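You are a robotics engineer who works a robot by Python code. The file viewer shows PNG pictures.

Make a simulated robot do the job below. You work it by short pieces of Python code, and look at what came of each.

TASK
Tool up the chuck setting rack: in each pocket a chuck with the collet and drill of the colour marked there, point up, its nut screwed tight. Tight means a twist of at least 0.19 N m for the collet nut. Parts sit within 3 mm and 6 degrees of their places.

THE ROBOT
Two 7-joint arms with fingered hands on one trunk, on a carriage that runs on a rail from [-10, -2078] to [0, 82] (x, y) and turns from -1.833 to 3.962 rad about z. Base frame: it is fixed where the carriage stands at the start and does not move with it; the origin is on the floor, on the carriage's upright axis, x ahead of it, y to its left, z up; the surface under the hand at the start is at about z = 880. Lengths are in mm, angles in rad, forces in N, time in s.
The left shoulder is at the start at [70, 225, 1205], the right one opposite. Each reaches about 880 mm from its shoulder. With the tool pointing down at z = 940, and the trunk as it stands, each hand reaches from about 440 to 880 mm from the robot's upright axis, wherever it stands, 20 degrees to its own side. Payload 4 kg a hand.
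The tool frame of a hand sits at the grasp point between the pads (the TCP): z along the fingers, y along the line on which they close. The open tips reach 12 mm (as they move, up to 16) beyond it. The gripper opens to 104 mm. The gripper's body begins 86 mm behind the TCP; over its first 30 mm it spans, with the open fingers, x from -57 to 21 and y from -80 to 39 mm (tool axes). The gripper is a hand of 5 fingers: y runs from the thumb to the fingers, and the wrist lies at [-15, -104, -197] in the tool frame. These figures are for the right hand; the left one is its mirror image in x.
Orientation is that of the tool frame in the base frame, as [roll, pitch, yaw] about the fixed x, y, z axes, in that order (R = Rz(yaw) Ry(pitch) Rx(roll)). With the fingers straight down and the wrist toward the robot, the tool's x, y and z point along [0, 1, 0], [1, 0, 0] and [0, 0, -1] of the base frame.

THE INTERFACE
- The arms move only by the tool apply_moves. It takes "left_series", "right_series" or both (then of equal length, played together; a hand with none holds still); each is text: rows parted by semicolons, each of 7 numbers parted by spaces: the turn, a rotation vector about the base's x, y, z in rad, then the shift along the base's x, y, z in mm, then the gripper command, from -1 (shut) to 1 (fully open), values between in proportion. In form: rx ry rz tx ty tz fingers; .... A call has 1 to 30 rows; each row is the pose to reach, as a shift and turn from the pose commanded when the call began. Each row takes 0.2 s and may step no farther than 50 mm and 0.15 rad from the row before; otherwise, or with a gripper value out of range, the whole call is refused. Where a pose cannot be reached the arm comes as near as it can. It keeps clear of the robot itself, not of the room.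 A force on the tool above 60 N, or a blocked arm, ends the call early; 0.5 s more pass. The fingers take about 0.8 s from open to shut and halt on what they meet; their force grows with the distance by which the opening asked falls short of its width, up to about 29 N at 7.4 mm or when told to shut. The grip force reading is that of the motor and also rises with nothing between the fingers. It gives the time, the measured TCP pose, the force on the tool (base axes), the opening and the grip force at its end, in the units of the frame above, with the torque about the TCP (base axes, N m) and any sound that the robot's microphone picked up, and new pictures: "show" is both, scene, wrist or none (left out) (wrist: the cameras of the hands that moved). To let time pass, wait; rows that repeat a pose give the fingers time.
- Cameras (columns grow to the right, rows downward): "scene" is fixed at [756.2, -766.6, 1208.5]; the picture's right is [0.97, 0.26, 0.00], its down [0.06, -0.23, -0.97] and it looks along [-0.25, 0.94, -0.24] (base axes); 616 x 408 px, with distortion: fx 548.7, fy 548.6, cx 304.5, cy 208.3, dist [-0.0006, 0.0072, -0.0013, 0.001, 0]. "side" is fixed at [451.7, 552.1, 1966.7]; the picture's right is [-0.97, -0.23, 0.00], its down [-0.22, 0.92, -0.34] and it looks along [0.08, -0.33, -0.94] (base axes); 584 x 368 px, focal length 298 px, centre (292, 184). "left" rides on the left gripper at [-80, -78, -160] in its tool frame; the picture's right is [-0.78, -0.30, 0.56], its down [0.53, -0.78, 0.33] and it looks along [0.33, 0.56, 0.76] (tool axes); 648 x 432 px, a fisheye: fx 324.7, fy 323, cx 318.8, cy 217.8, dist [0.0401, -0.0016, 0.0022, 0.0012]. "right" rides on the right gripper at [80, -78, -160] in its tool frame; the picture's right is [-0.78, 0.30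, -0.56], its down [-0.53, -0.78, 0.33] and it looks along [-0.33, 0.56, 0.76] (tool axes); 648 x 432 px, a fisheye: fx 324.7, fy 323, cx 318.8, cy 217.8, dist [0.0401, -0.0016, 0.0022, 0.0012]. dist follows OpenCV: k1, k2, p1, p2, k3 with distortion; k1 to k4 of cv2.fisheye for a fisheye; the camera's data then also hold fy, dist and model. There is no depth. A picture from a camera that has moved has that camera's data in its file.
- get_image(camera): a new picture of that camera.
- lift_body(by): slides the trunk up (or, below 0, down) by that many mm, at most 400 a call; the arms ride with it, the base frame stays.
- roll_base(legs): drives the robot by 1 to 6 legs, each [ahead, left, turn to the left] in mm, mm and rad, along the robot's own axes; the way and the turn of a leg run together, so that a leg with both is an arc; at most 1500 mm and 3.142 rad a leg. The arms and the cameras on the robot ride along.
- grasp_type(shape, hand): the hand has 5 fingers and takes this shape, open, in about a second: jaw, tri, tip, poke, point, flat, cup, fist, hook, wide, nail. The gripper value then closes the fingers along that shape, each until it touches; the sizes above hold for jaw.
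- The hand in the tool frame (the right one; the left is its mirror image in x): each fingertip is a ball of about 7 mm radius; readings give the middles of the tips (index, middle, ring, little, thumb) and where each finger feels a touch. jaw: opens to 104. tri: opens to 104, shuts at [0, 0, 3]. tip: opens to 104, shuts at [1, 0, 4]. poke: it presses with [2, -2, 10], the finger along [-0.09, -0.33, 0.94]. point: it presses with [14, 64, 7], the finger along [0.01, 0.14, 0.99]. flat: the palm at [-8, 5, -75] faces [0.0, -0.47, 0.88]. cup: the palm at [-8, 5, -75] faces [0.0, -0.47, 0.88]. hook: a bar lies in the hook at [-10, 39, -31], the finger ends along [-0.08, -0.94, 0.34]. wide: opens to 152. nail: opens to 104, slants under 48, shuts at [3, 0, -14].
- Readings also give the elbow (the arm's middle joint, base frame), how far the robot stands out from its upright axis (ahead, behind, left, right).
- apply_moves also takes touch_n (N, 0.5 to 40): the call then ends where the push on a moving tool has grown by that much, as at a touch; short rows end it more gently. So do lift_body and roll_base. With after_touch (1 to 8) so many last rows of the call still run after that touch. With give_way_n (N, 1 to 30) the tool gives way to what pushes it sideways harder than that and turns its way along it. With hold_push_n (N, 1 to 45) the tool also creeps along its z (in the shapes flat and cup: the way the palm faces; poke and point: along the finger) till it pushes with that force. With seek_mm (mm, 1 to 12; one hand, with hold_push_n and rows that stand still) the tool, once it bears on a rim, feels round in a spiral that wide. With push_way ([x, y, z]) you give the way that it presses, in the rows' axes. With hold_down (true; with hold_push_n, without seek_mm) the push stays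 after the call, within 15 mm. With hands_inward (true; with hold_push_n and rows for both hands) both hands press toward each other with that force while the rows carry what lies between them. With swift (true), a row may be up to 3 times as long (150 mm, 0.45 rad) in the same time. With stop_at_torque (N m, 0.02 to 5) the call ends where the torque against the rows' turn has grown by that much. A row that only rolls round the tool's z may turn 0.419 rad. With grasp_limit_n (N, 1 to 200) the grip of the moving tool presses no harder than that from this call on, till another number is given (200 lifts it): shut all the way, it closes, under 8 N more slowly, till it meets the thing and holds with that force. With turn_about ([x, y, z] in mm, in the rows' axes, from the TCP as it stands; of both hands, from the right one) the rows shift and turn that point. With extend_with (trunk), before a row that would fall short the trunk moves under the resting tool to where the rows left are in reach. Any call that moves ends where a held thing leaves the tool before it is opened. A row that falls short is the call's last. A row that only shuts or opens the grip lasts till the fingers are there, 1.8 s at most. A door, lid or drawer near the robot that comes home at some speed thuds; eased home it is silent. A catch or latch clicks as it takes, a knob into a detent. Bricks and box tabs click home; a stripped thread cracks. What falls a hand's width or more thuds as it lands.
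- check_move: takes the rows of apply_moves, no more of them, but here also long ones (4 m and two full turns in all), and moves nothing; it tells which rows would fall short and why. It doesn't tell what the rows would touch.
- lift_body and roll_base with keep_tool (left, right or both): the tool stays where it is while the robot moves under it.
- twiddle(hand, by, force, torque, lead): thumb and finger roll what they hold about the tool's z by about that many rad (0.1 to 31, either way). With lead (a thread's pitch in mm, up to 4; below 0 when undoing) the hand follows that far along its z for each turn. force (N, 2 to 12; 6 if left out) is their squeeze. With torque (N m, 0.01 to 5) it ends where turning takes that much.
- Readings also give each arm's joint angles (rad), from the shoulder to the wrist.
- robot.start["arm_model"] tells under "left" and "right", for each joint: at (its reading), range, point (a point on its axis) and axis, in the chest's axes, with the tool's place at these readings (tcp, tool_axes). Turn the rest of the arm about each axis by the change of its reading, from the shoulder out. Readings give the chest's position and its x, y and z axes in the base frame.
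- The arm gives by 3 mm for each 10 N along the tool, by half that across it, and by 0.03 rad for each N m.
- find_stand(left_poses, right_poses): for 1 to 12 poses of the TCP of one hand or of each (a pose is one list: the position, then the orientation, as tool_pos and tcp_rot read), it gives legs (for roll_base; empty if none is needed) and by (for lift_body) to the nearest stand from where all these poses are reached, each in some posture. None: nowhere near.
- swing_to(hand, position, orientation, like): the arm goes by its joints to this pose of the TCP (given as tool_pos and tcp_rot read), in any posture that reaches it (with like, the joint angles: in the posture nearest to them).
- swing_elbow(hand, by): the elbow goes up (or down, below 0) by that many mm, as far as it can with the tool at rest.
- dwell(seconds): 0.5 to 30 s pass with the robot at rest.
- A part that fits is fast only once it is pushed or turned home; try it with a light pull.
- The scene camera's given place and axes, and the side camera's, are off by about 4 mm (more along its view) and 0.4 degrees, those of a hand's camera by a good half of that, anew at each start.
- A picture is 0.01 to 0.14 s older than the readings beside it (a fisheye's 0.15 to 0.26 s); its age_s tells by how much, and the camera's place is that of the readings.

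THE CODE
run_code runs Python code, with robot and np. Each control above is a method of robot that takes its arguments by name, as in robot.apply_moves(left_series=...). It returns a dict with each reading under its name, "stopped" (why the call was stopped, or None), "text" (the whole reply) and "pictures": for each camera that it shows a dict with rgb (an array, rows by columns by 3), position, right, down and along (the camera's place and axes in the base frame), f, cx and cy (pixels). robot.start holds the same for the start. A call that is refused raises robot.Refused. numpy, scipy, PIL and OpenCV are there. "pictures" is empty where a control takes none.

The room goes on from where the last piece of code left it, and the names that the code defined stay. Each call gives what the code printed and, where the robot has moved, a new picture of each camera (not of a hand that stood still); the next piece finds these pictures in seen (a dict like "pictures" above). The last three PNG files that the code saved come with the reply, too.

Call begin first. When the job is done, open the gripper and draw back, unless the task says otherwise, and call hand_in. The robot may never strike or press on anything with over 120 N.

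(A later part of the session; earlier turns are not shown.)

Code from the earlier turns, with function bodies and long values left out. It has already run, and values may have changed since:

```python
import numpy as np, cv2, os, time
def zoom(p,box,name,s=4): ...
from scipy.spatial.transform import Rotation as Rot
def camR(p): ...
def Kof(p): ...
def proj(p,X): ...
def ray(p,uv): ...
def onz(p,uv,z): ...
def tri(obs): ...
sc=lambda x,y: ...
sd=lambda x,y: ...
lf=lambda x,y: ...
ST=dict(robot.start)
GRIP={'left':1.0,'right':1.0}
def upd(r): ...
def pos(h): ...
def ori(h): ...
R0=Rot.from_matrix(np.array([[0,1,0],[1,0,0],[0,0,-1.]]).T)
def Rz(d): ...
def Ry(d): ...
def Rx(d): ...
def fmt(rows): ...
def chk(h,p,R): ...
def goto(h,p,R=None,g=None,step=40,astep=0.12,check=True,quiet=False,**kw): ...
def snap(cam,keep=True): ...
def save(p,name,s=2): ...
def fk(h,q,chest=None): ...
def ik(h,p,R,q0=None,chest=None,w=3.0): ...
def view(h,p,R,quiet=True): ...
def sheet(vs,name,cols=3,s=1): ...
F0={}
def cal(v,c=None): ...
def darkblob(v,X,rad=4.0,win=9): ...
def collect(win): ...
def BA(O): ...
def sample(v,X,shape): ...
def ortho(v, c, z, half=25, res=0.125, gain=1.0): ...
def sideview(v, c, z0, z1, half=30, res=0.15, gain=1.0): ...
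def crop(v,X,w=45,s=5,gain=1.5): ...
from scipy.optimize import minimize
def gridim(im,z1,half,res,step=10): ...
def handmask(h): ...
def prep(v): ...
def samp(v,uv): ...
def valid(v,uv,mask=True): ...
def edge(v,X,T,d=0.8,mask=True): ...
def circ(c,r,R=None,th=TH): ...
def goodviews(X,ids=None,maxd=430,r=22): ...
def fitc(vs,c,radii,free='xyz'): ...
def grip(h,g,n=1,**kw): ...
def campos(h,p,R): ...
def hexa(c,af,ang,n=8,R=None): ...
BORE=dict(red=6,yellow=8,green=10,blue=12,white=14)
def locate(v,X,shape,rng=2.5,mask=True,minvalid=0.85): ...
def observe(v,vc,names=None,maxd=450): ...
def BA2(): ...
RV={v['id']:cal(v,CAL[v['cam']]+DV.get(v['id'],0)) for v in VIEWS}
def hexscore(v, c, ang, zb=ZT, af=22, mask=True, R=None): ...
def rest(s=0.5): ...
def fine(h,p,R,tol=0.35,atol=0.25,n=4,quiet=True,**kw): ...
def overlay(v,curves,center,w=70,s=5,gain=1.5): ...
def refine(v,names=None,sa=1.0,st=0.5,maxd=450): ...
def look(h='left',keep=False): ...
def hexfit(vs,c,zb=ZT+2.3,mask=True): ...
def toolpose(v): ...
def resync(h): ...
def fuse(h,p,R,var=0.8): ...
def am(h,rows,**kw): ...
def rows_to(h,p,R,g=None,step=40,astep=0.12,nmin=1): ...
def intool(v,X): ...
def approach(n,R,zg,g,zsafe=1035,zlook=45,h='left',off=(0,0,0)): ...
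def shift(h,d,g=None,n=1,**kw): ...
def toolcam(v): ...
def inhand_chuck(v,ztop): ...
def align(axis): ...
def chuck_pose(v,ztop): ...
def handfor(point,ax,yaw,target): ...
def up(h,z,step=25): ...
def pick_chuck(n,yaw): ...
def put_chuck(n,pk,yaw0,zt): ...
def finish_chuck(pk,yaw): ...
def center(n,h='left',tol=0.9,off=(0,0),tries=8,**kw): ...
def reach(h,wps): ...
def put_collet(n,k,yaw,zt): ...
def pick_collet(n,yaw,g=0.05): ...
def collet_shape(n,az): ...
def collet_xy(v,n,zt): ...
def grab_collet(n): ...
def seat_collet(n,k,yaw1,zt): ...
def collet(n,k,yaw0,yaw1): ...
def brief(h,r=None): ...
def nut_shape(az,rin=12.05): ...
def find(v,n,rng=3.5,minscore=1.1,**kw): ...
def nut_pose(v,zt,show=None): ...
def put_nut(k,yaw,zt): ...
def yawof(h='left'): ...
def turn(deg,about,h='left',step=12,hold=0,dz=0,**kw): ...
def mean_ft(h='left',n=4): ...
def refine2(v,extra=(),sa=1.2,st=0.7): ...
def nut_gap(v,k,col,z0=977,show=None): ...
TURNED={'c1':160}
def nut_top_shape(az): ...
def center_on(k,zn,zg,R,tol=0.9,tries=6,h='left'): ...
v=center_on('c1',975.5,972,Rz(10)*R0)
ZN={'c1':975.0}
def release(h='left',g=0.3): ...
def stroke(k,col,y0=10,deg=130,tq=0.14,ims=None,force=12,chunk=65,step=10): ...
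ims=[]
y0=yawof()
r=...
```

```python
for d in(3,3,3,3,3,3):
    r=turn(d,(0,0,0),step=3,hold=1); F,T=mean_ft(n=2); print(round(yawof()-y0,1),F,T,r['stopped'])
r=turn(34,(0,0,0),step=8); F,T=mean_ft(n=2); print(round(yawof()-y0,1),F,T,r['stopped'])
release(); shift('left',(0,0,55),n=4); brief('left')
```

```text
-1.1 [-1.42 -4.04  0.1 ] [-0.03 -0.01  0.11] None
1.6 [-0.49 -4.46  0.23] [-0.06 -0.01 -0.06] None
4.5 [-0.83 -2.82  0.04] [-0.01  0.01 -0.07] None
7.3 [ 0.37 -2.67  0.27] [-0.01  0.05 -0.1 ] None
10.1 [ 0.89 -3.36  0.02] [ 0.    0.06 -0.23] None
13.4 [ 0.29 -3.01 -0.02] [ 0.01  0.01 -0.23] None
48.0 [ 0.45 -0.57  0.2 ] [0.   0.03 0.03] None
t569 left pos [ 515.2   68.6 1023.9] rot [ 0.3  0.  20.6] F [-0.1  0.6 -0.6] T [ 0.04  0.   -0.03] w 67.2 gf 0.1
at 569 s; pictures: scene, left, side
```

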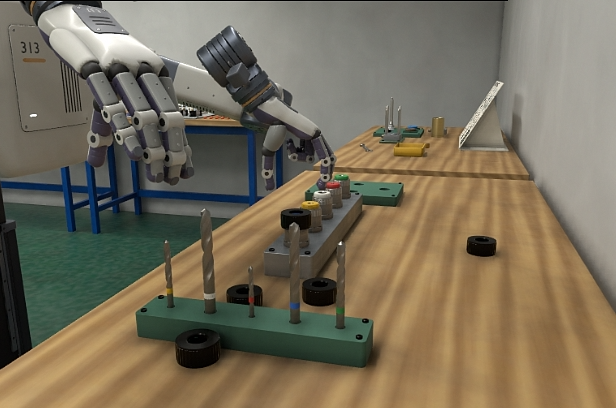

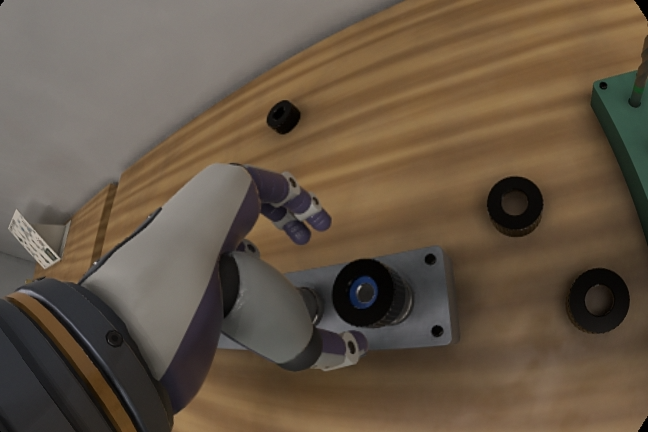

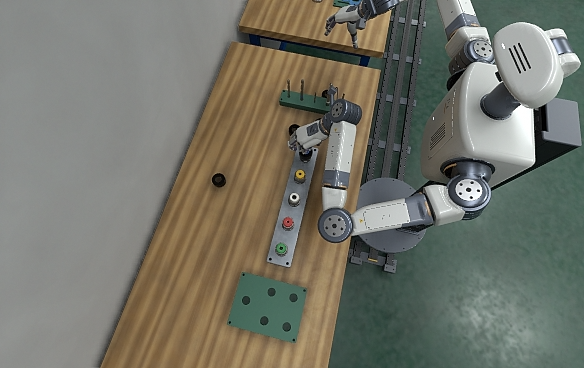

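```python
KNOWN=set(robot.start)|{'taken'}
LOG=[]
def upd(r):
    for k,v in r.items():
        if k in('pictures','text'): continue
        ST[k]=v
        if k not in KNOWN and not any(s in k for s in('mean force','_touch','joints allow','stopped in','every row','fall short')): print('  NOTE',k,v); LOG.append((r.get('t'),k,v))
    return r
scen=(F0['s1']+F0['s2']+F0['s3']+F0['s4'])/4; sax=F0['s1']+F0['s2']-F0['s3']-F0['s4']; sax[2]=0; sax/=np.linalg.norm(sax)
DLEN=dict(red=93,yellow=117,green=133,blue=151,white=160); ZDB=882.8
HOLE={n:np.array([*(scen+sax*55*(i-2))[:2],911.]) for i,n in enumerate(['yellow','white','red','blue','green'])}
def cyl_edges(v,b,t,r,s0,s1,n=30):
    ax=(t-b)/np.linalg.norm(t-b); s=np.linspace(s0,s1,n); C=b+np.outer(s,ax); w=np.cross(ax,C-v['position']); w/=np.linalg.norm(w,axis=1,keepdims=True)
    return np.r_[C+r*w,C-r*w],np.tile(ax,(2*n,1))
def drill_in_stand(n,vs):
    L=DLEN[n]; r=BORE[n]/2
    def un(x): return np.array([*(HOLE[n][:2]+x[:2]),ZDB]),np.array([*(HOLE[n][:2]+x[2:]),ZDB+L])
    def f(x,d):
        b,t=un(x); mid=(b+(t-b)*28/L)[:2]-HOLE[n][:2]
        return -np.mean([edge(v,*cyl_edges(v,b,t,r*0.97,31,L-8),d=d).mean() for v in vs])+0.01*(x[:2]@x[:2]+mid@mid)
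    best=None
    for t0 in [(0,0),(4,0),(-4,0),(0,4),(0,-4),(3,-5)]:
        x=np.array([-t0[0]*.15,-t0[1]*.15,*t0],float)
        for d in(1.2,.7): s=minimize(f,x,args=(d,),method='Nelder-Mead',options=dict(initial_simplex=np.vstack([x,x+np.eye(4)*.7]),xatol=.03,fatol=1e-4)); x=s.x
        if best is None or s.fun<best[0]: best=(s.fun,x)
    return un(best[1]),-best[0]
DR={}
vs=[RV[i] for i in(2,5,6,7,9,12,13,25)]
ims=[]
for n in HOLE:
    (b,t),s=drill_in_stand(n,vs); DR[n]=(b,t); print(n,HOLE[n],b,t,round(s,2))
for i in(13,5):
    v=RV[i]; ims.append(overlay(v,[cyl_edges(v,*DR[n],BORE[n]/2,31,DLEN[n]-3,12)[0] for n in DR],(535,-190,960),150,3,1.3))
sheet(ims,'a.png',2)
resync('right'); goto('right',(420,-520,1150),Rz(-20)*R0)
up('left',1100)
for n,zs in dict(blue=990,white=1000,yellow=990,red=965,green=1000).items():
    for yaw in(-90,-60):
        print(n,yaw,reach('left',[((*HOLE[n][:2],z),Rz(yaw)*R0) for z in(1110,zs)])[:170])
```

```text
yellow [ 424.98 -189.91  911.  ] [ 425.04 -189.86  882.8 ] [ 424.63 -190.98  999.8 ] 1.14
white [ 479.98 -190.14  911.  ] [ 479.86 -190.24  882.8 ] [ 479.88 -190.7  1042.8 ] 1.07
red [ 534.98 -190.37  911.  ] [ 534.97 -190.26  882.8 ] [ 534.91 -190.74  975.8 ] 1.41
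blue [ 589.98 -190.6   911.  ] [ 589.99 -190.78  882.8 ] [ 589.95 -190.44 1033.8 ] 1.28
green [ 644.98 -190.84  911.  ] [ 644.99 -190.87  882.8 ] [ 645.19 -191.22 1015.8 ] 1.42
t571 right pos [ 419.9 -519.9 1150.1] rot [  0.2  -0.3 -19.8] F [ 0.1  0.  -0.1] T [0.02 0.02 0.01] w 103.8 gf 0.0
blue -90 every row is in reach
blue -60 every row is in reach
white -90 every row is in reach
white -60 every row is in reach
yellow -90 every row is in reach
yellow -60 every row is in reach
red -90 every row is in reach
red -60 every row is in reach
green -90 left hand would fall short: row 1, 2 (row 1: the arm would meet the robot's body; short by 8.0 mm and 0.052 rad; no clear posture reaches the last pose from here; it does
green -60 every row is in reach
at 572 s; pictures: scene, right, left, side, a.png
```

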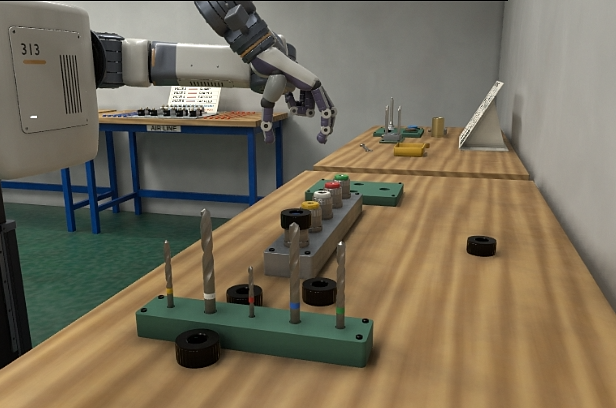

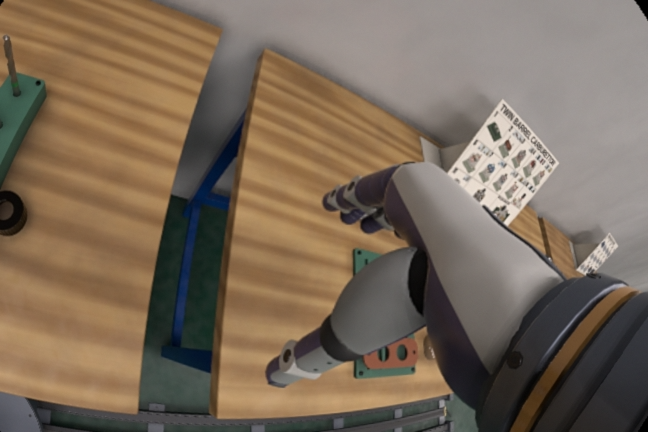

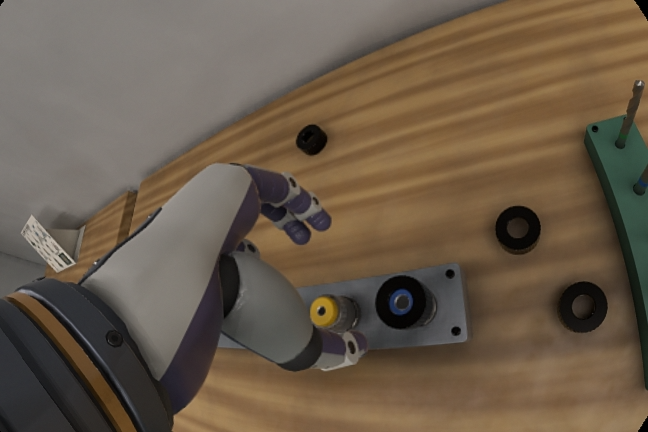

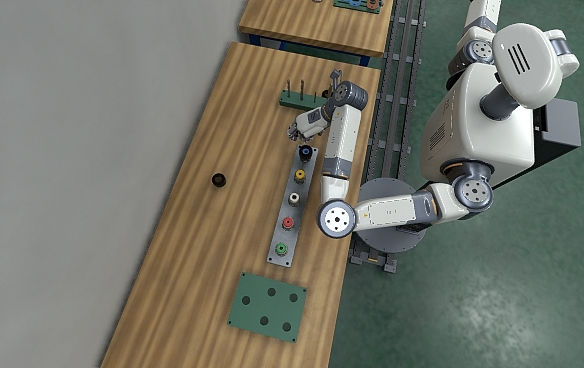

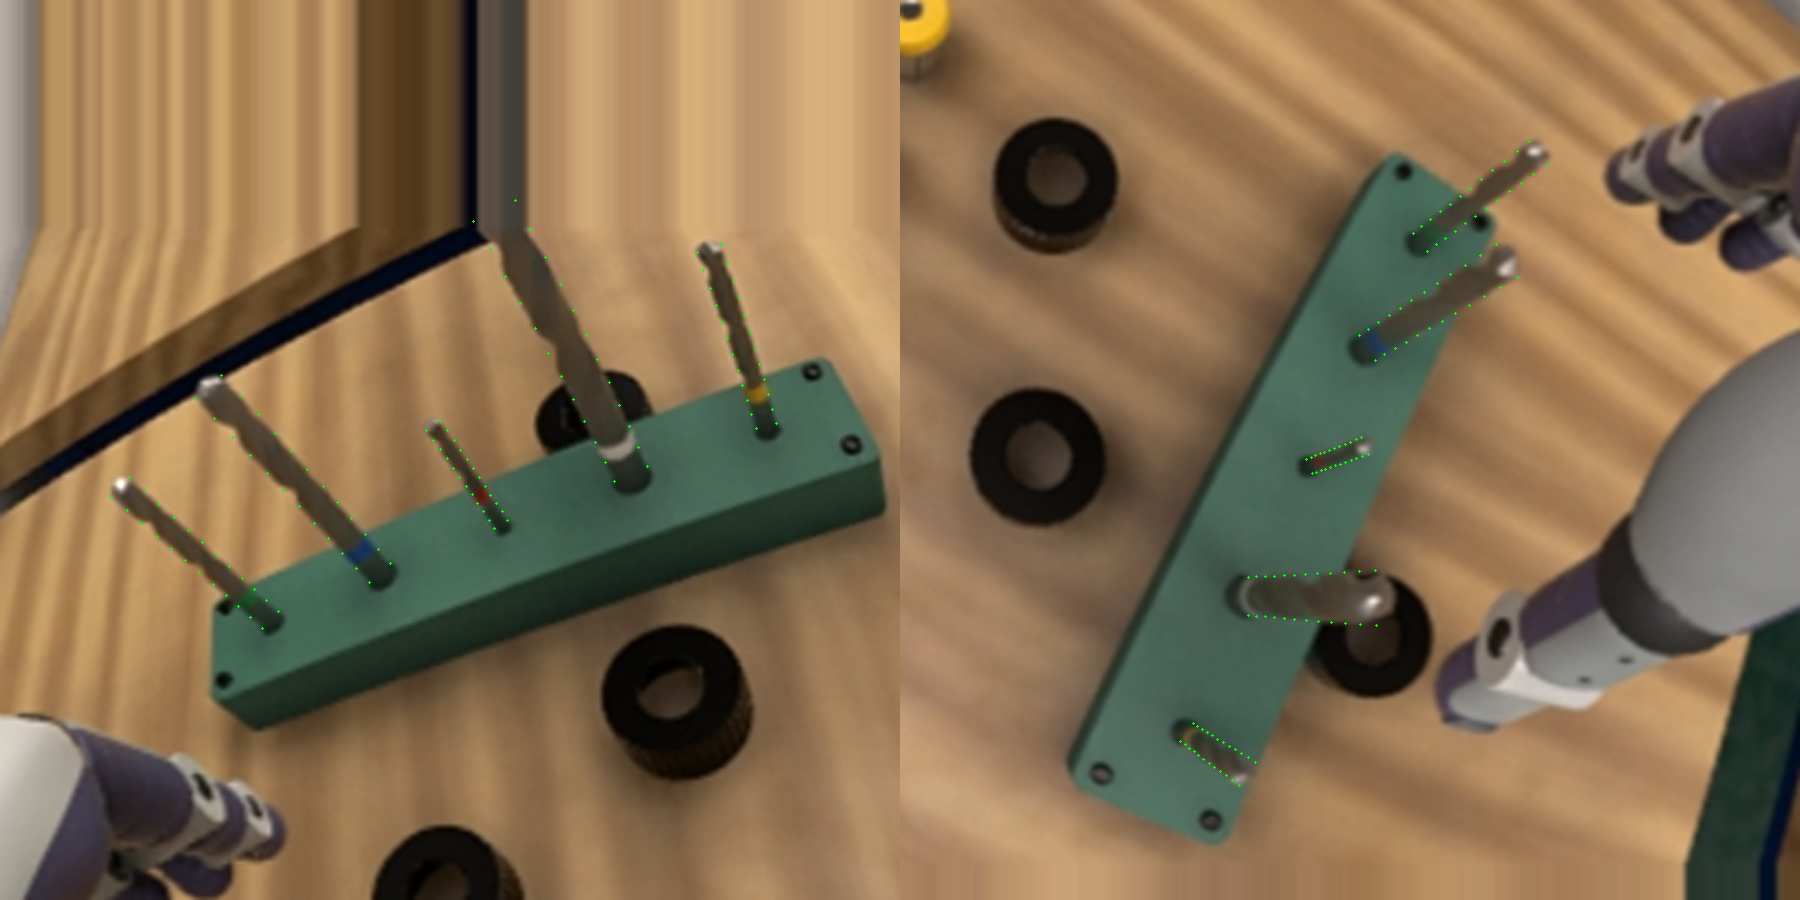

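```python
goto('left',(520,300,1100),Rz(-20)*R0)
upd(robot.grasp_type(shape='tri',hand='right')); GRIP['right']=1.0
n='n5'; R=Rz(-5)*R0
print(reach('right',[((488,-300,1120),R),((488,-246,1100),R),((488,-246,898),R),((488,-246,1110),R),((670,-60,1110),Rz(10)*R0),((670,-60,898),Rz(10)*R0)]))
goto('right',(488,-300,1125),R,g=0.3)
goto('right',(*F0[n][:2],1090),R)
goto('right',(*F0[n][:2],975),R,step=10,touch_n=4)
v=look('right'); X=find(v,n); print(X-F0[n],intool(v,X),ST['right_elbow'])
s=cal(snap('scene',False)); zoom(s,(60,80,380,400),'a.png',3)
```

```text
t574 left pos [ 520.5  300.9 1101.5] rot [  0.3  -0.  -20.3] F [-0.4  0.2  0.2] T [ 0.01  0.   -0.02] w 67.2 gf 0.0
every row is in reach
t577 right pos [ 487.1 -301.9 1125.5] rot [-0.5  0.2 -5.3] F [-0.1 -0.2 -0.3] T [0.04 0.01 0.  ] w 66.6 gf 0.0
t578 right pos [ 488.5 -246.2 1090.8] rot [ 0.1  0.3 -5.3] F [-1.  -0.9 -0.4] T [ 0.    0.01 -0.04] w 66.7 gf 0.0
t583 right pos [ 489.  -244.8  975. ] rot [ 0.1  0.4 -5.3] F [ 0.8  1.  -0.5] T [ 0.01  0.03 -0.02] w 66.7 gf 0.0
[0.65 0.58 0.  ] [-0.05  0.89 72.98] [225.6, -525.6, 1195.2]
at 583 s; pictures: scene, right, left, side, a.png
```

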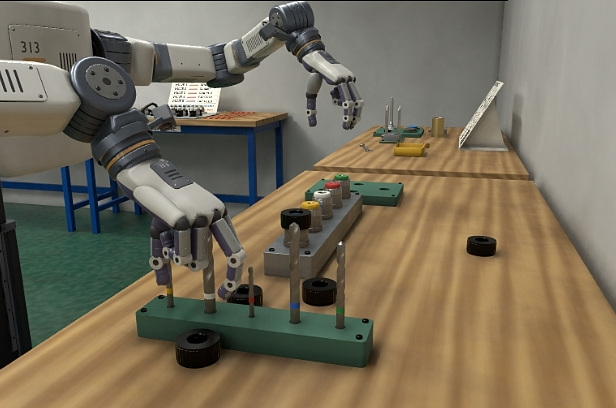

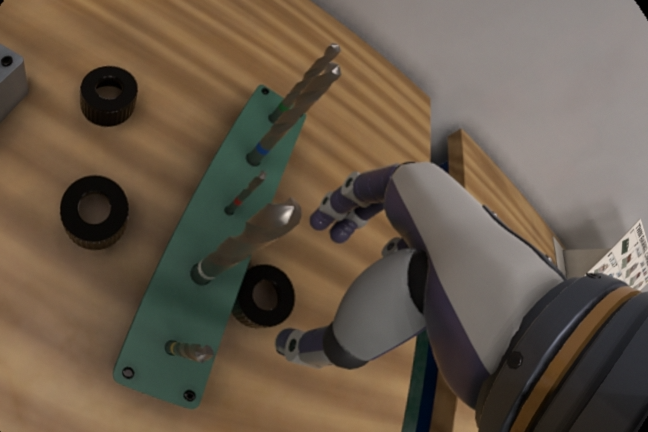

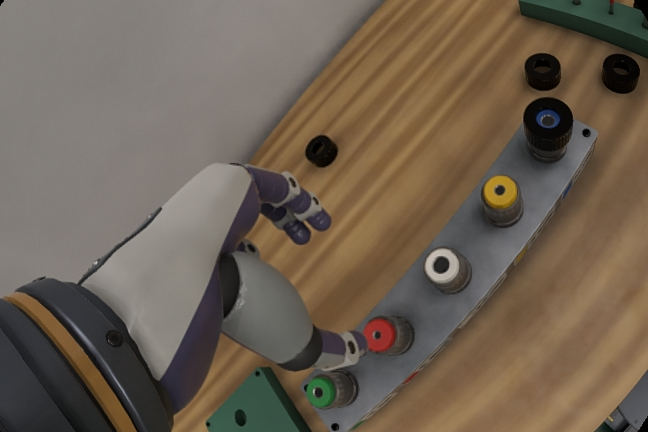

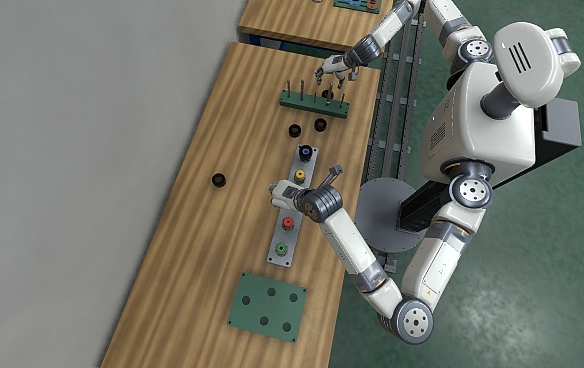

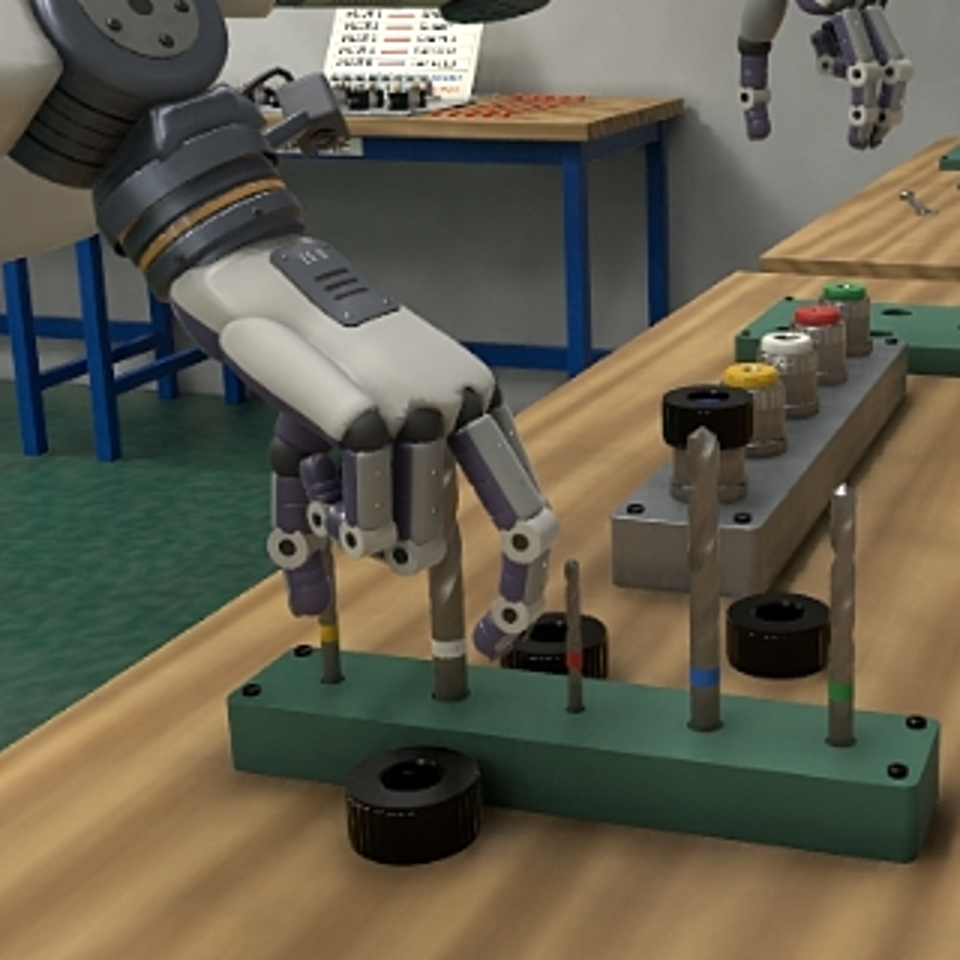

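```python
c=pos('right')+ori('right').apply([-25,0,0])
sheet([gridim(sideview(s,c,pos('right')[2]-20,pos('right')[2]+220,half=150,res=.25,gain=1.3),220,150,.25,20)],'a.png',1)
r=goto('right',(*(F0[n][:2]+[0,-0.7]),898),R,step=8,touch_n=4)
assert not r['stopped']
def find_r(v,n):
    d=v['position']-F0[n]; az=np.arctan2(d[1],d[0])
    sh=[circ((0,0,0),12.05,th=az+np.radians(np.linspace(-70,70,24))),circ((0,0,-0.3),24.8,th=az-np.radians(np.linspace(90,215,30))),circ((0,0,-23.3),24.8,th=az-np.radians(np.linspace(-25,75,30)))]
    return locate(v,F0[n],sh,rng=3.5,mask=False)
v=look('right'); X=find_r(v,n); print(X,intool(v,X[0]))
```

```text
t587 right pos [ 488.9 -244.3  897.7] rot [ 0.1 -0.  -5.1] F [ 0.3  0.5 -0.3] T [ 0.   -0.01  0.01] w 66.7 gf 0.1
(array([ 490.59, -247.01,  902.42]), np.float64(1.0645073652267456)) [-2.62  2.13 -4.62]
at 587 s; pictures: scene, right, side, a.png
```

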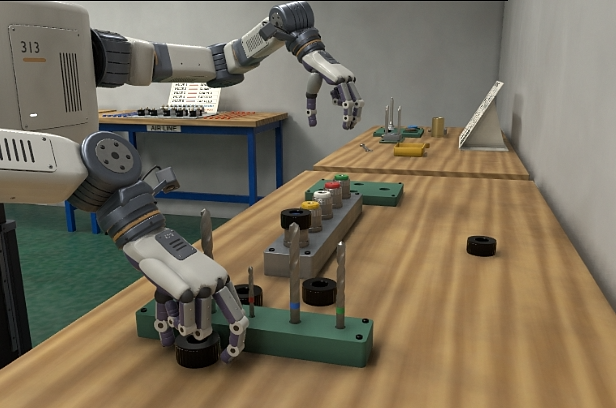

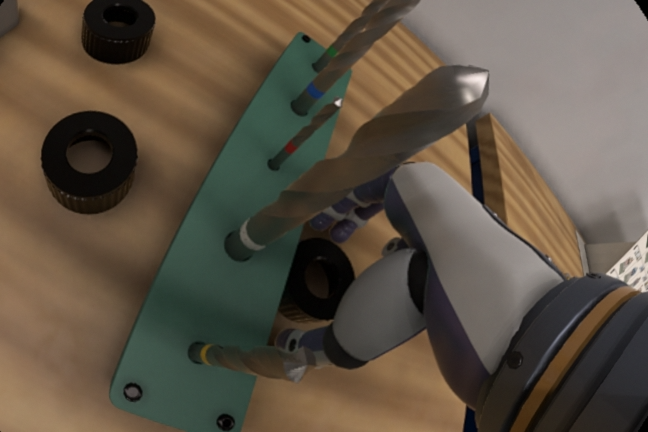

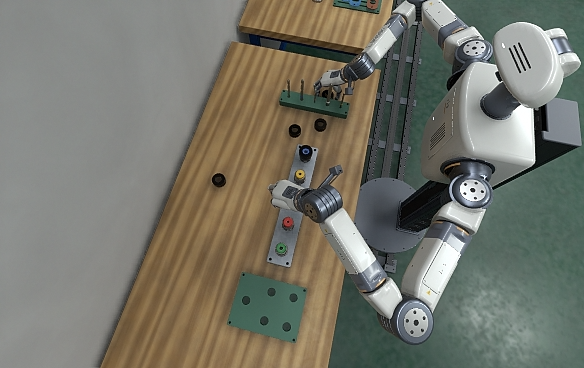

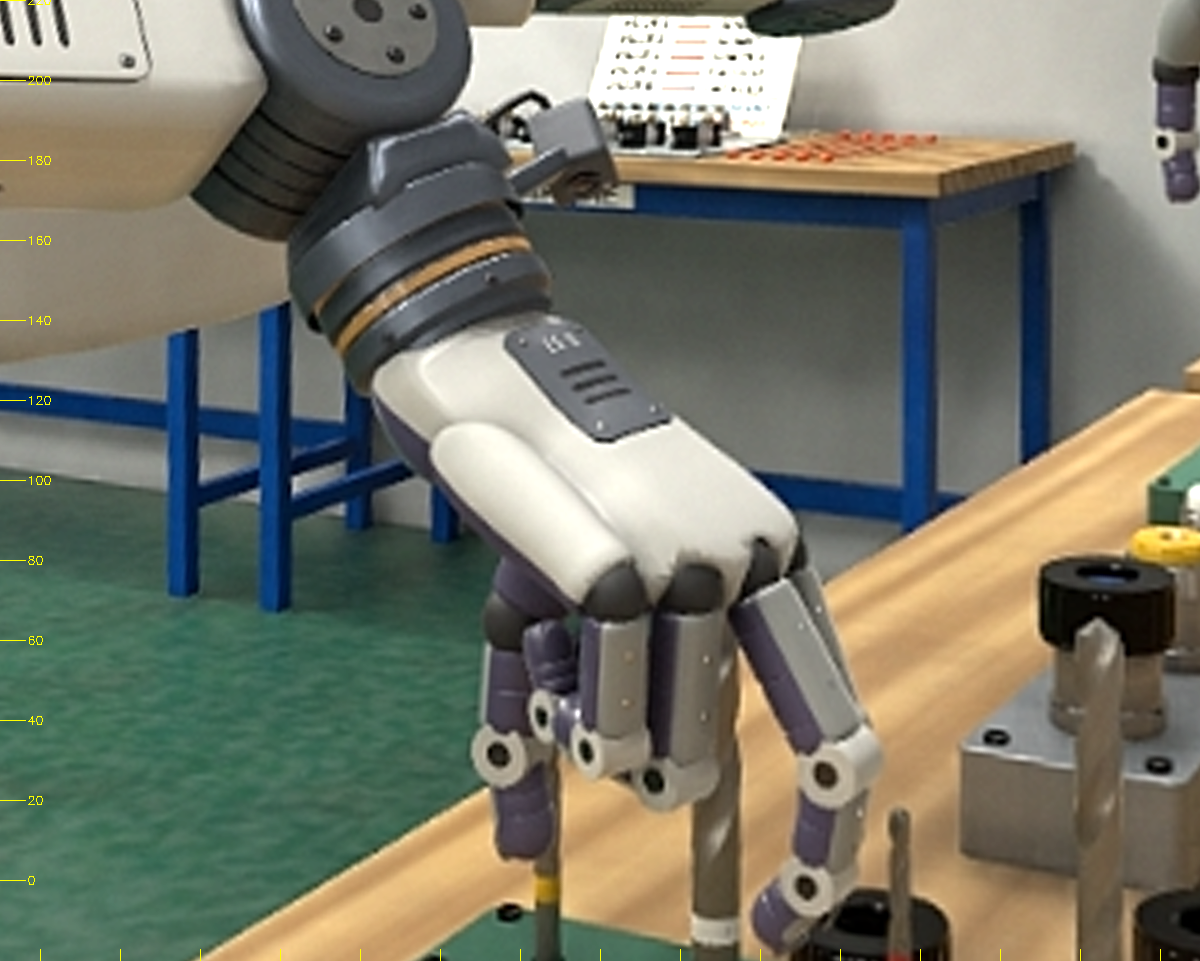

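```python
shift('right',(0.5,-1.5,0))
grip('right',-1,grasp_limit_n=5); r=grip('right',-1,grasp_limit_n=10); brief('right',r)
assert 36<ST['right_grip_width']<48
r=shift('right',(0,-3,12),n=3); brief('right',r)
r=shift('right',(0,-12,40),n=4); brief('right',r)
goto('right',(488,-262,1105),R,step=25)
goto('right',(690,-30,1105),Rz(10)*R0,step=30)
goto('right',(690,-30,915),Rz(10)*R0,step=30)
r=goto('right',(690,-30,890),Rz(10)*R0,step=2.5,touch_n=3,check=False)
grip('right',0.3); rest(); resync('right'); shift('right',(0,0,80),n=4)
F0['n5']=np.array([690,-30,902.4]); v=look('right'); X=find_r(v,'n5'); print(X); F0['n5']=X[0]
```

```text
t590 right pos [ 489.1 -245.8  896.4] rot [ 0.1 -0.  -5.1] F [-0.5 -0.5  0.4] T [ 0.   -0.03  0.  ] w 41.1 gf 9.9 | right_mean force: [-0.02, -0.15, 0.02] | right_touch: [[6.7, 20.0, 3.5], [-6.7, 19.5, 3.8], None, None, [0.0, -27.7, 3.4]]
t591 right pos [ 489.2 -249.   908.3] rot [ 0.1 -0.  -5.1] F [-0.2  0.8 -1.2] T [0.03 0.   0.  ] w 40.1 gf 10.7 | right_touch: [[6.5, 20.7, 3.5], [-7.2, 20.2, 3.7], None, None, [-0.5, -27.6, 2.5]]
t592 right pos [ 488.4 -261.8  949.3] rot [ 0.1 -0.  -5.1] F [-0.1 -0.3 -1.1] T [-0.01 -0.04  0.03] w 40.1 gf 9.7 | right_touch: [[6.7, 20.0, 4.3], [-6.8, 20.9, 4.2], None, None, [-1.6, -28.0, 2.1]]
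t594 right pos [ 487.6 -261.2 1106.4] rot [ 0.1 -0.  -5. ] F [-0.7  0.2 -1.4] T [ 0.02 -0.01  0.03] w 40.1 gf 10.2 | right_touch: [[7.0, 21.5, 4.2], [-7.0, 20.7, 4.6], None, None, [-1.6, -27.4, 2.6]]
t597 right pos [ 689.7  -31.4 1105.3] rot [ 0.1 -0.1 10.2] F [-0.3  0.1 -2.3] T [-0.04 -0.02  0.02] w 40.0 gf 10.0 | right_touch: [[8.0, 19.6, 4.1], [-7.6, 21.0, 4.4], None, None, [-1.4, -27.0, 3.1]]
t599 right pos [690.7 -29.9 914.5] rot [ 0.1 -0.1 10.2] F [ 0.9  0.2 -0.7] T [-0.03  0.    0.01] w 40.0 gf 10.2 | right_touch: [[8.2, 20.1, 4.3], [-8.1, 21.4, 3.5], None, None, [-1.7, -26.8, 3.4]]
t602 right pos [689.3 -30.  898.7] rot [ 0.1 -0.1 10.2] F [ 0.3  0.5 -0.5] T [0.   0.03 0.01] w 40.6 gf 9.9 STOPPED: stopped in row 10 (right hand): the force on the tool changed by as much as was asked; the commanded pose now  | right_touch: [[8.1, 19.3, 3.9], [-6.6, 19.2, 3.3], None, None, [0.1, -27.6, 3.1]]
(array([688.16, -30.61, 902.4 ]), np.float64(1.7533073425292969))
at 605 s; pictures: scene, right, side
```

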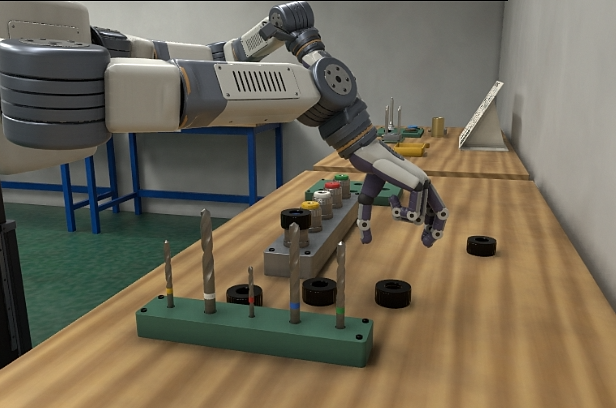

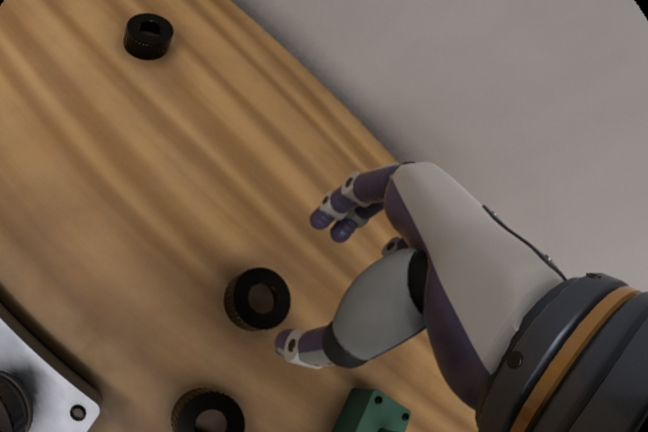

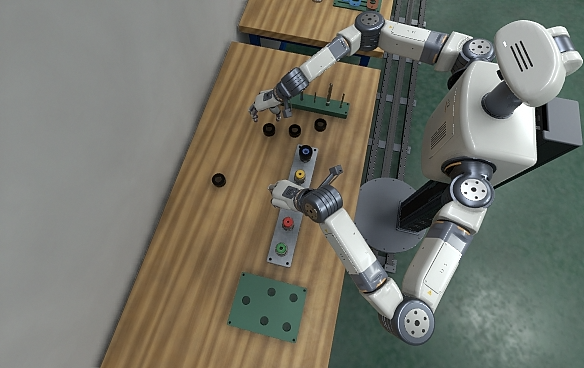

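```python
STAND={n:(HOLE[n][:2].copy(),ZDB+DLEN[n]) for n in HOLE}   # drills: place and height of the tip
def caps(h,q=None,p=None,R=None):
    q=ST[h+'_joint angles'] if q is None else q
    t,Rt,pts=fk(h,q); m=-1 if h=='left' else 1
    T=lambda x:t+Rt.apply([m*x[0],x[1],x[2]])
    return {'upper':(pts[1],pts[3],62),'fore':(pts[3],pts[5],55),'wrist':(pts[5],T([-15,-75,-150]),48),'cam':(T([85,-86,-172]),T([20,-90,-170]),24)}
def clearance(h,q=None):
    out=[]
    for cn,(a,b,r) in caps(h,q).items():
        P=a+np.outer(np.linspace(0,1,25),b-a)
        for n,(xy,zt) in STAND.items():
            d=np.sqrt(((P[:,:2]-xy)**2).sum(1)+np.maximum(P[:,2]-zt,0)**2).min()-r-BORE[n]/2
            out.append((round(float(d)),cn,n))
    return sorted(out)[:2]
def predict(h,p,R):
    q=np.array(ST[h+'_joint angles']); p0,R0_=pos(h),ori(h); rv=(R*R0_.inv()).as_rotvec(); worst=[]
    for s in np.linspace(0,1,9)[1:]:
        q,e=ik(h,p0+(np.array(p)-p0)*s,Rot.from_rotvec(rv*s)*R0_,q); worst+=clearance(h,q)[:1]
    return min(worst)
print(clearance('right'))
up('right',1150); goto('right',(440,-480,1160),Rz(-20)*R0)
def pick_nut(n,yaw,g=0.4):
    up('left',1030); R=Rz(yaw)*R0
    print('predicted clearance',predict('left',(*F0[n][:2],1030),R))
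    goto('left',(*F0[n][:2],1030),R,g=g,quiet=True)
    c=predict('left',(*F0[n][:2],898),R); print('down',c); assert c[0]>20
    r=approach(n,R,898,g,zsafe=1030,zlook=60)
    if r['stopped']: raise RuntimeError('touch on the way down')
    v,X=center(n); zt=-intool(v,X)[2]
    grip('left',-1,grasp_limit_n=5); r=grip('left',-1,grasp_limit_n=10); brief('left',r)
    if not 36<ST['left_grip_width']<48: raise RuntimeError('bad grip')
    shift('left',(0,0,24),n=3); up('left',1030)
    return zt
def start_nut(k,col,zt,y0=10):
    c=put_nut(k,y0,zt); d=pos('left')[2]+zt-24-F0[k][2]
    if d>-4: raise RuntimeError('nut stands high')
    for i in range(2):
        ab=Rz(yawof()).apply([c[0],c[1],0]); r=turn(-65,ab,step=10,hold_push_n=5,stop_at_torque=0.14); brief('left')
        if r['stopped']: raise RuntimeError(r['stopped'])
    TURNED[k]=130; ZN[k]=977.9; release()
zt=pick_nut('n5',-45); start_nut('c2','yellow',zt)
ims=[]; stroke('c2','yellow',ims=ims); sheet(ims,'a.png',1)
```

```text
[(74, 'fore', 'white'), (102, 'fore', 'blue')]
t610 right pos [ 440.5 -479.6 1159.1] rot [ -0.1  -0.  -19.8] F [ 0.5  0.5 -0.4] T [ 0.02 -0.01 -0.02] w 68.9 gf 0.0
predicted clearance (204, 'cam', 'blue')
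down (136, 'cam', 'blue')
seen [-0.42  1.88  0.  ]
t619 left pos [687.6 -30.6 898. ] rot [  0.   -0.2 -44.7] F [-0.5  1.  -0.1] T [-0.03 -0.01  0.03] w 72.2 gf 0.0
  off [1.91 0.06]  off [-0.83 -2.34]  off [-0.7  -2.26]  off [1.28 0.53]  off [-0.16  0.02]
t626 left pos [688.2 -28.7 897.6] rot [  0.   -0.2 -44.7] F [-0.2 -1.   0.7] T [0.04 0.02 0.02] w 41.4 gf 10.8 | left_mean force: [0.0, -0.19, 0.16] | left_touch: [[-7.5, 22.7, 4.6], [7.1, 22.0, 3.6], None, None, [0.7, -25.8, 3.3]]
  nut in hand [-0.29 -1.38  4.8 ] 1.95 (array([ -0.5 ,  -0.95, -18.5 ]), np.float64(1.99))
  nut in hand [2.1 1.5 4.8] 1.79 (array([  1.25,   1.53, -18.5 ]), np.float64(1.75))
3 nut bottom - chuck [ 0.29  1.76 11.78]
t635 left pos [516.3 158.9 974.7] rot [-0.2 -0.1  9.9] F [0.7 0.9 0.6] T [ 0.02 -0.08 -0.01] w 41.5 gf 10.0 STOPPED: stopped in row 13 (left hand): the force on the tool changed by as much as was asked; the commanded pose now l | left_touch: [[-6.3, 22.8, 4.2], [8.4, 21.7, 4.6], None, None, [1.4, -25.2, 3.3]]
t635 left pos [516.3 158.9 974.7] rot [-0.2 -0.1  9.9] F [0.7 0.9 0.6] T [ 0.02 -0.08 -0.01] w 41.5 gf 10.0
nut bottom over rim -5.235713630804412
t637 left pos [515.2 161.6 972.1] rot [  0.3  -0.3 -55.4] F [ 1.4 -2.2  2.3] T [-0.06 -0.04  0.05] w 41.2 gf 10.3
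t639 left pos [516.1 159.6 973.2] rot [   0.7    0.  -120.3] F [-2.4 -3.4  3.5] T [-0.08  0.03  0.06] w 41.0 gf 10.2
  off [-0.23 -0.88]  off [-0.35 -0.41]
  nut top 978.42 side 0.47  (bore off [0.25 0.39], scores 1.53 1.80)
t652 left pos [519.1 161.  970.8] rot [ -0.6   0.  -54.8] F [ 2.1 -3.2  3.7] T [0.03 0.07 0.08] w 39.7 gf 12.0
t653 left pos [518.1 158.2 970.1] rot [  -0.3    0.2 -119.7] F [-3.2 -4.7  3. ] T [-0.11  0.08  0.08] w 39.1 gf 11.9
turned 260
at 656 s; pictures: scene, right, left, side, a.png
```

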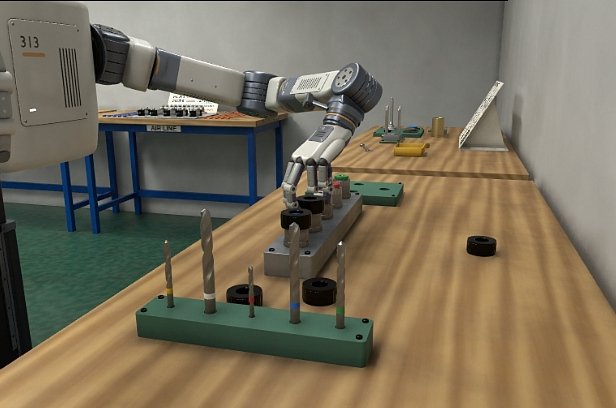

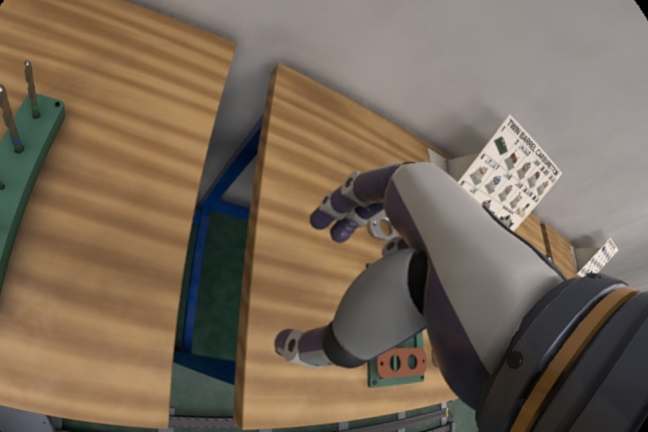

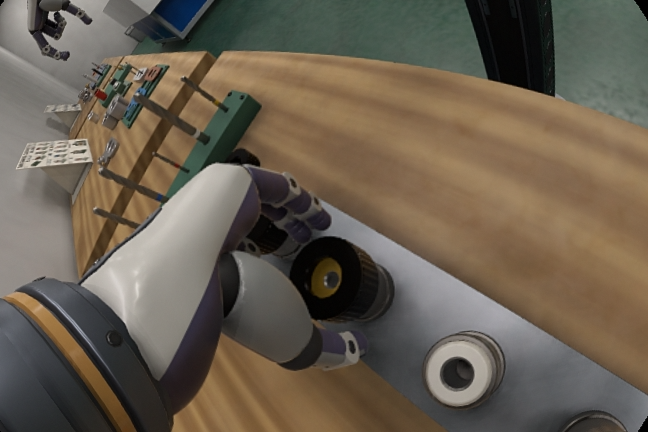

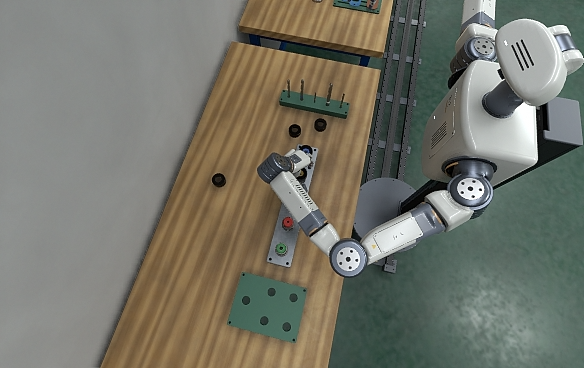

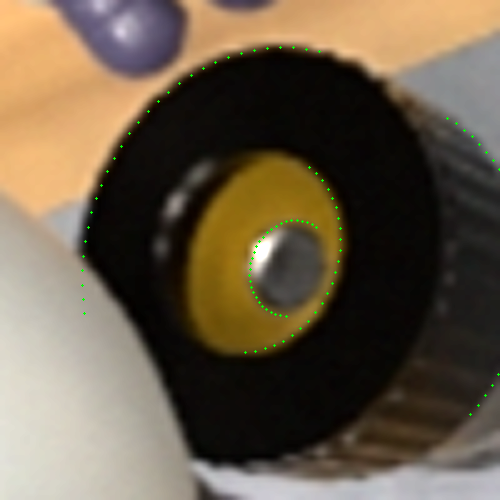

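```python
def run_down(k,col,total=920):
    while TURNED[k]<total-15:
        if stroke(k,col,deg=min(130,total-TURNED[k])): return True
    goto('left',(*F0[k][:2],ZN[k]),Rz(-30)*R0,astep=0.145,quiet=True)
    z=nut_gap(look(),k,col,ZN[k]); return False
print(run_down('c2','yellow'))
```

```text
resync [-0.22  4.82 -2.82]
  off [2.08 0.35]  off [1.89 1.56]  off [-2.67 -0.72]  off [ 0.41 -0.05]
  nut top 977.56 side 0.66  (bore off [-0.04  0.18], scores 1.54 1.77)
t668 left pos [516.8 158.6 972.3] rot [  0.1  -0.1 -55.2] F [ 1.1 -0.4  2.3] T [-0.02  0.    0.02] w 40.6 gf 12.3
t670 left pos [516.1 159.  970.4] rot [   0.3    0.  -119.7] F [-1.6  0.2  2.8] T [-0.06  0.01  0.05] w 40.6 gf 11.8
turned 390
  off [ 0.17 -2.06]  off [ 0.18 -1.73]  off [0.66 0.58]
  nut top 977.17 side 0.21  (bore off [-0.08  0.65], scores 1.58 1.84)
t683 left pos [516.8 158.1 969.9] rot [ -0.2  -0.1 -55.5] F [ 2.2 -3.6  2.7] T [ 0.   -0.01  0.05] w 41.0 gf 11.9
t685 left pos [515.4 157.7 970. ] rot [   0.    -0.3 -120. ] F [-3.4 -3.5  2.2] T [-0.02  0.03  0.02] w 41.0 gf 11.4
turned 519
  resync [ 0.88  2.52 -3.77]
  off [-1.98 -0.19]  off [-0.04 -0.11]
  nut top 976.54 side 0.21  (bore off [0.08 0.54], scores 1.63 1.87)
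t698 left pos [516.1 158.3 972.8] rot [  0.2  -0.1 -55.5] F [ 0.9 -1.4  2.4] T [ 0.03 -0.02  0.04] w 41.5 gf 12.1
t700 left pos [515.6 158.8 972.4] rot [   0.2   -0.3 -119.2] F [-2.5 -0.3  3.8] T [-0.04  0.02  0.02] w 42.0 gf 12.1
turned 649
  off [-0.36  0.69]
  nut top 975.88 side 0.30  (bore off [-0.57  0.46], scores 1.61 1.87)
t710 left pos [517.  158.  971.4] rot [  0.4  -0.4 -55.2] F [0.1 0.5 4.1] T [ 0.   -0.01  0.04] w 40.3 gf 12.2
t712 left pos [516.1 157.9 971.3] rot [   0.5    0.  -120.2] F [-1.7 -1.   2.2] T [0.01 0.03 0.03] w 40.0 gf 11.8
turned 779
  off [ 0.13 -1.35]  off [ 0.19 -1.32]  off [-0.62  2.08]  off [0.04 2.8 ]  off [ 0.65 -1.17]  off [-1.68 -1.74]
  nut top 975.39 side 0.36  (bore off [-0.48 -0.2 ], scores 1.58 1.81)
t728 left pos [518.2 158.7 970.1] rot [  0.   -0.5 -55.4] F [ 1.8 -2.3  1.8] T [0.   0.   0.03] w 40.9 gf 11.9
t730 left pos [517.  157.7 969.7] rot [   0.4   -0.7 -120. ] F [-2.1 -4.4  3.9] T [-0.09  0.04  0.03] w 40.5 gf 11.7
turned 908
  resync [ 0.78  4.62 -1.26]
  nut top 975.59 side 0.64  (bore off [-0.07  1.81], scores 1.63 1.96)
False
at 736 s; pictures: scene, left, side
```

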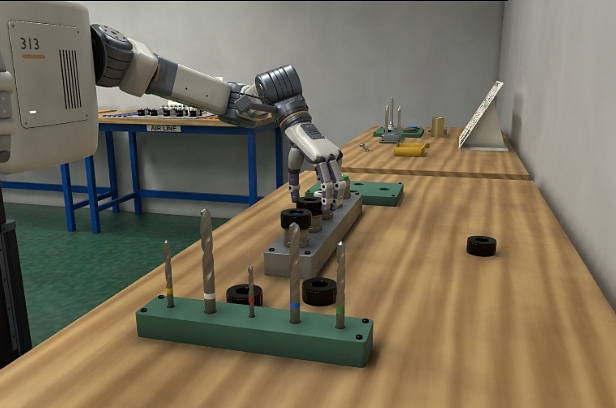

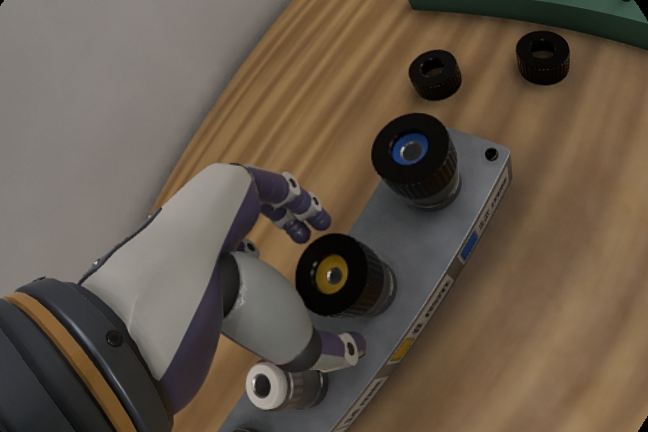

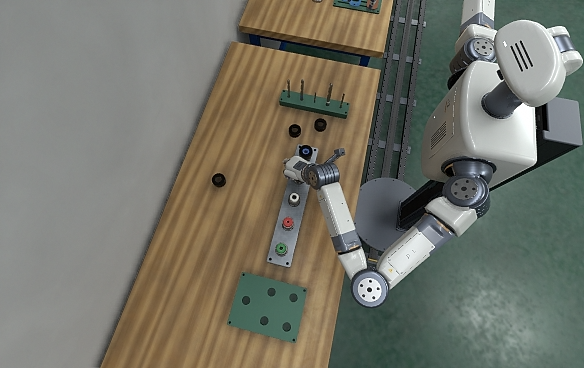

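```python
import io,contextlib
def quietly(f,*a,keep=('nut top','turned','stopped','NOTE','STOPPED'),**k):
    b=io.StringIO()
    try:
        with contextlib.redirect_stdout(b): r=f(*a,**k)
    except Exception:
        print(b.getvalue()[-2500:]); raise
    L=b.getvalue().split('\n'); print('\n'.join(l[:140] for l in L if any(s in l for s in keep)))
    return r
zt=pick_nut('n3',-45); start_nut('c3','white',zt)
print(quietly(run_down,'c3','white'))
```

```text
predicted clearance (183, 'cam', 'white')
down (114, 'cam', 'white')
seen [ 0.48 -0.08  0.  ]
t744 left pos [586.5 -48.6 898.7] rot [  0.2   0.1 -45. ] F [0.7 0.6 0.6] T [-0.01  0.04 -0.01] w 71.4 gf 0.2
  off [-1.31 -0.19]  off [-1.37 -0.14]  off [-1.32 -0.19]  off [ 1.49 -1.33]  off [ 0.92 -1.21]  off [ 0.36 -0.43]
t751 left pos [585.8 -49.8 897.1] rot [  0.    0.1 -45. ] F [-0.3  0.8 -0.5] T [ 0.02 -0.02  0.02] w 42.1 gf 9.8 | left_mean force: [0.11, 0.08, -0.01] | left_touch: [[-7.3, 23.7, 3.3], [6.9, 23.4, 4.1], None, None, [0.3, -23.8, 3.2]]
  nut in hand [-0.32 -0.86  5.2 ] 2.04 (array([ -0.23,  -0.28, -18.1 ]), np.float64(2.17))
  nut in hand [-0.06 -1.61  5.2 ] 1.9 (array([ -0.04,  -1.14, -18.1 ]), np.float64(1.75))
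0 nut bottom - chuck [ 0.62 -0.25 12.6 ]
t761 left pos [516.2 251.5 975. ] rot [-0.2 -0.2  9.9] F [-1.2 -0.4  0.2] T [0.01 0.   0.03] w 41.9 gf 9.9 STOPPED: stopped in row 12 (left hand): the force on the tool changed by as much as was asked; the commanded pose now l | left_touch: [[-9.2, 22.8, 3.4], [5.6, 22.3, 4.0], None, None, [-1.2, -24.9, 3.1]]
t761 left pos [516.2 251.5 975. ] rot [-0.2 -0.2  9.9] F [-1.2 -0.4  0.2] T [0.01 0.   0.03] w 41.9 gf 9.9
nut bottom over rim -4.708465176547065
t763 left pos [518.6 250.5 974.4] rot [  0.2  -0.3 -55.1] F [-1.8 -0.5  1.5] T [-0.04  0.01  0.02] w 41.4 gf 10.0
t765 left pos [517.8 249.2 973.4] rot [   0.1    0.  -120.1] F [ 0.  -1.5  1.4] T [-0.08  0.03  0.05] w 41.1 gf 9.7
  nut top 980.86 side 0.53  (bore off [-0.8  -1.07], scores 1.68 1.73)
turned 260
  nut top 980.34 side 0.57  (bore off [-0.85 -1.02], scores 1.66 1.70)
turned 390
turned 520
  nut top 979.59 side 0.54  (bore off [-0.99  0.23], scores 1.66 1.75)
turned 650
  nut top 978.59 side 0.76  (bore off [-2.03 -0.6 ], scores 1.65 1.69)
turned 779
  nut top 978.34 side 0.36  (bore off [-1.21 -1.92], scores 1.64 1.69)
turned 910
False
at 866 s; pictures: scene, left, side
```

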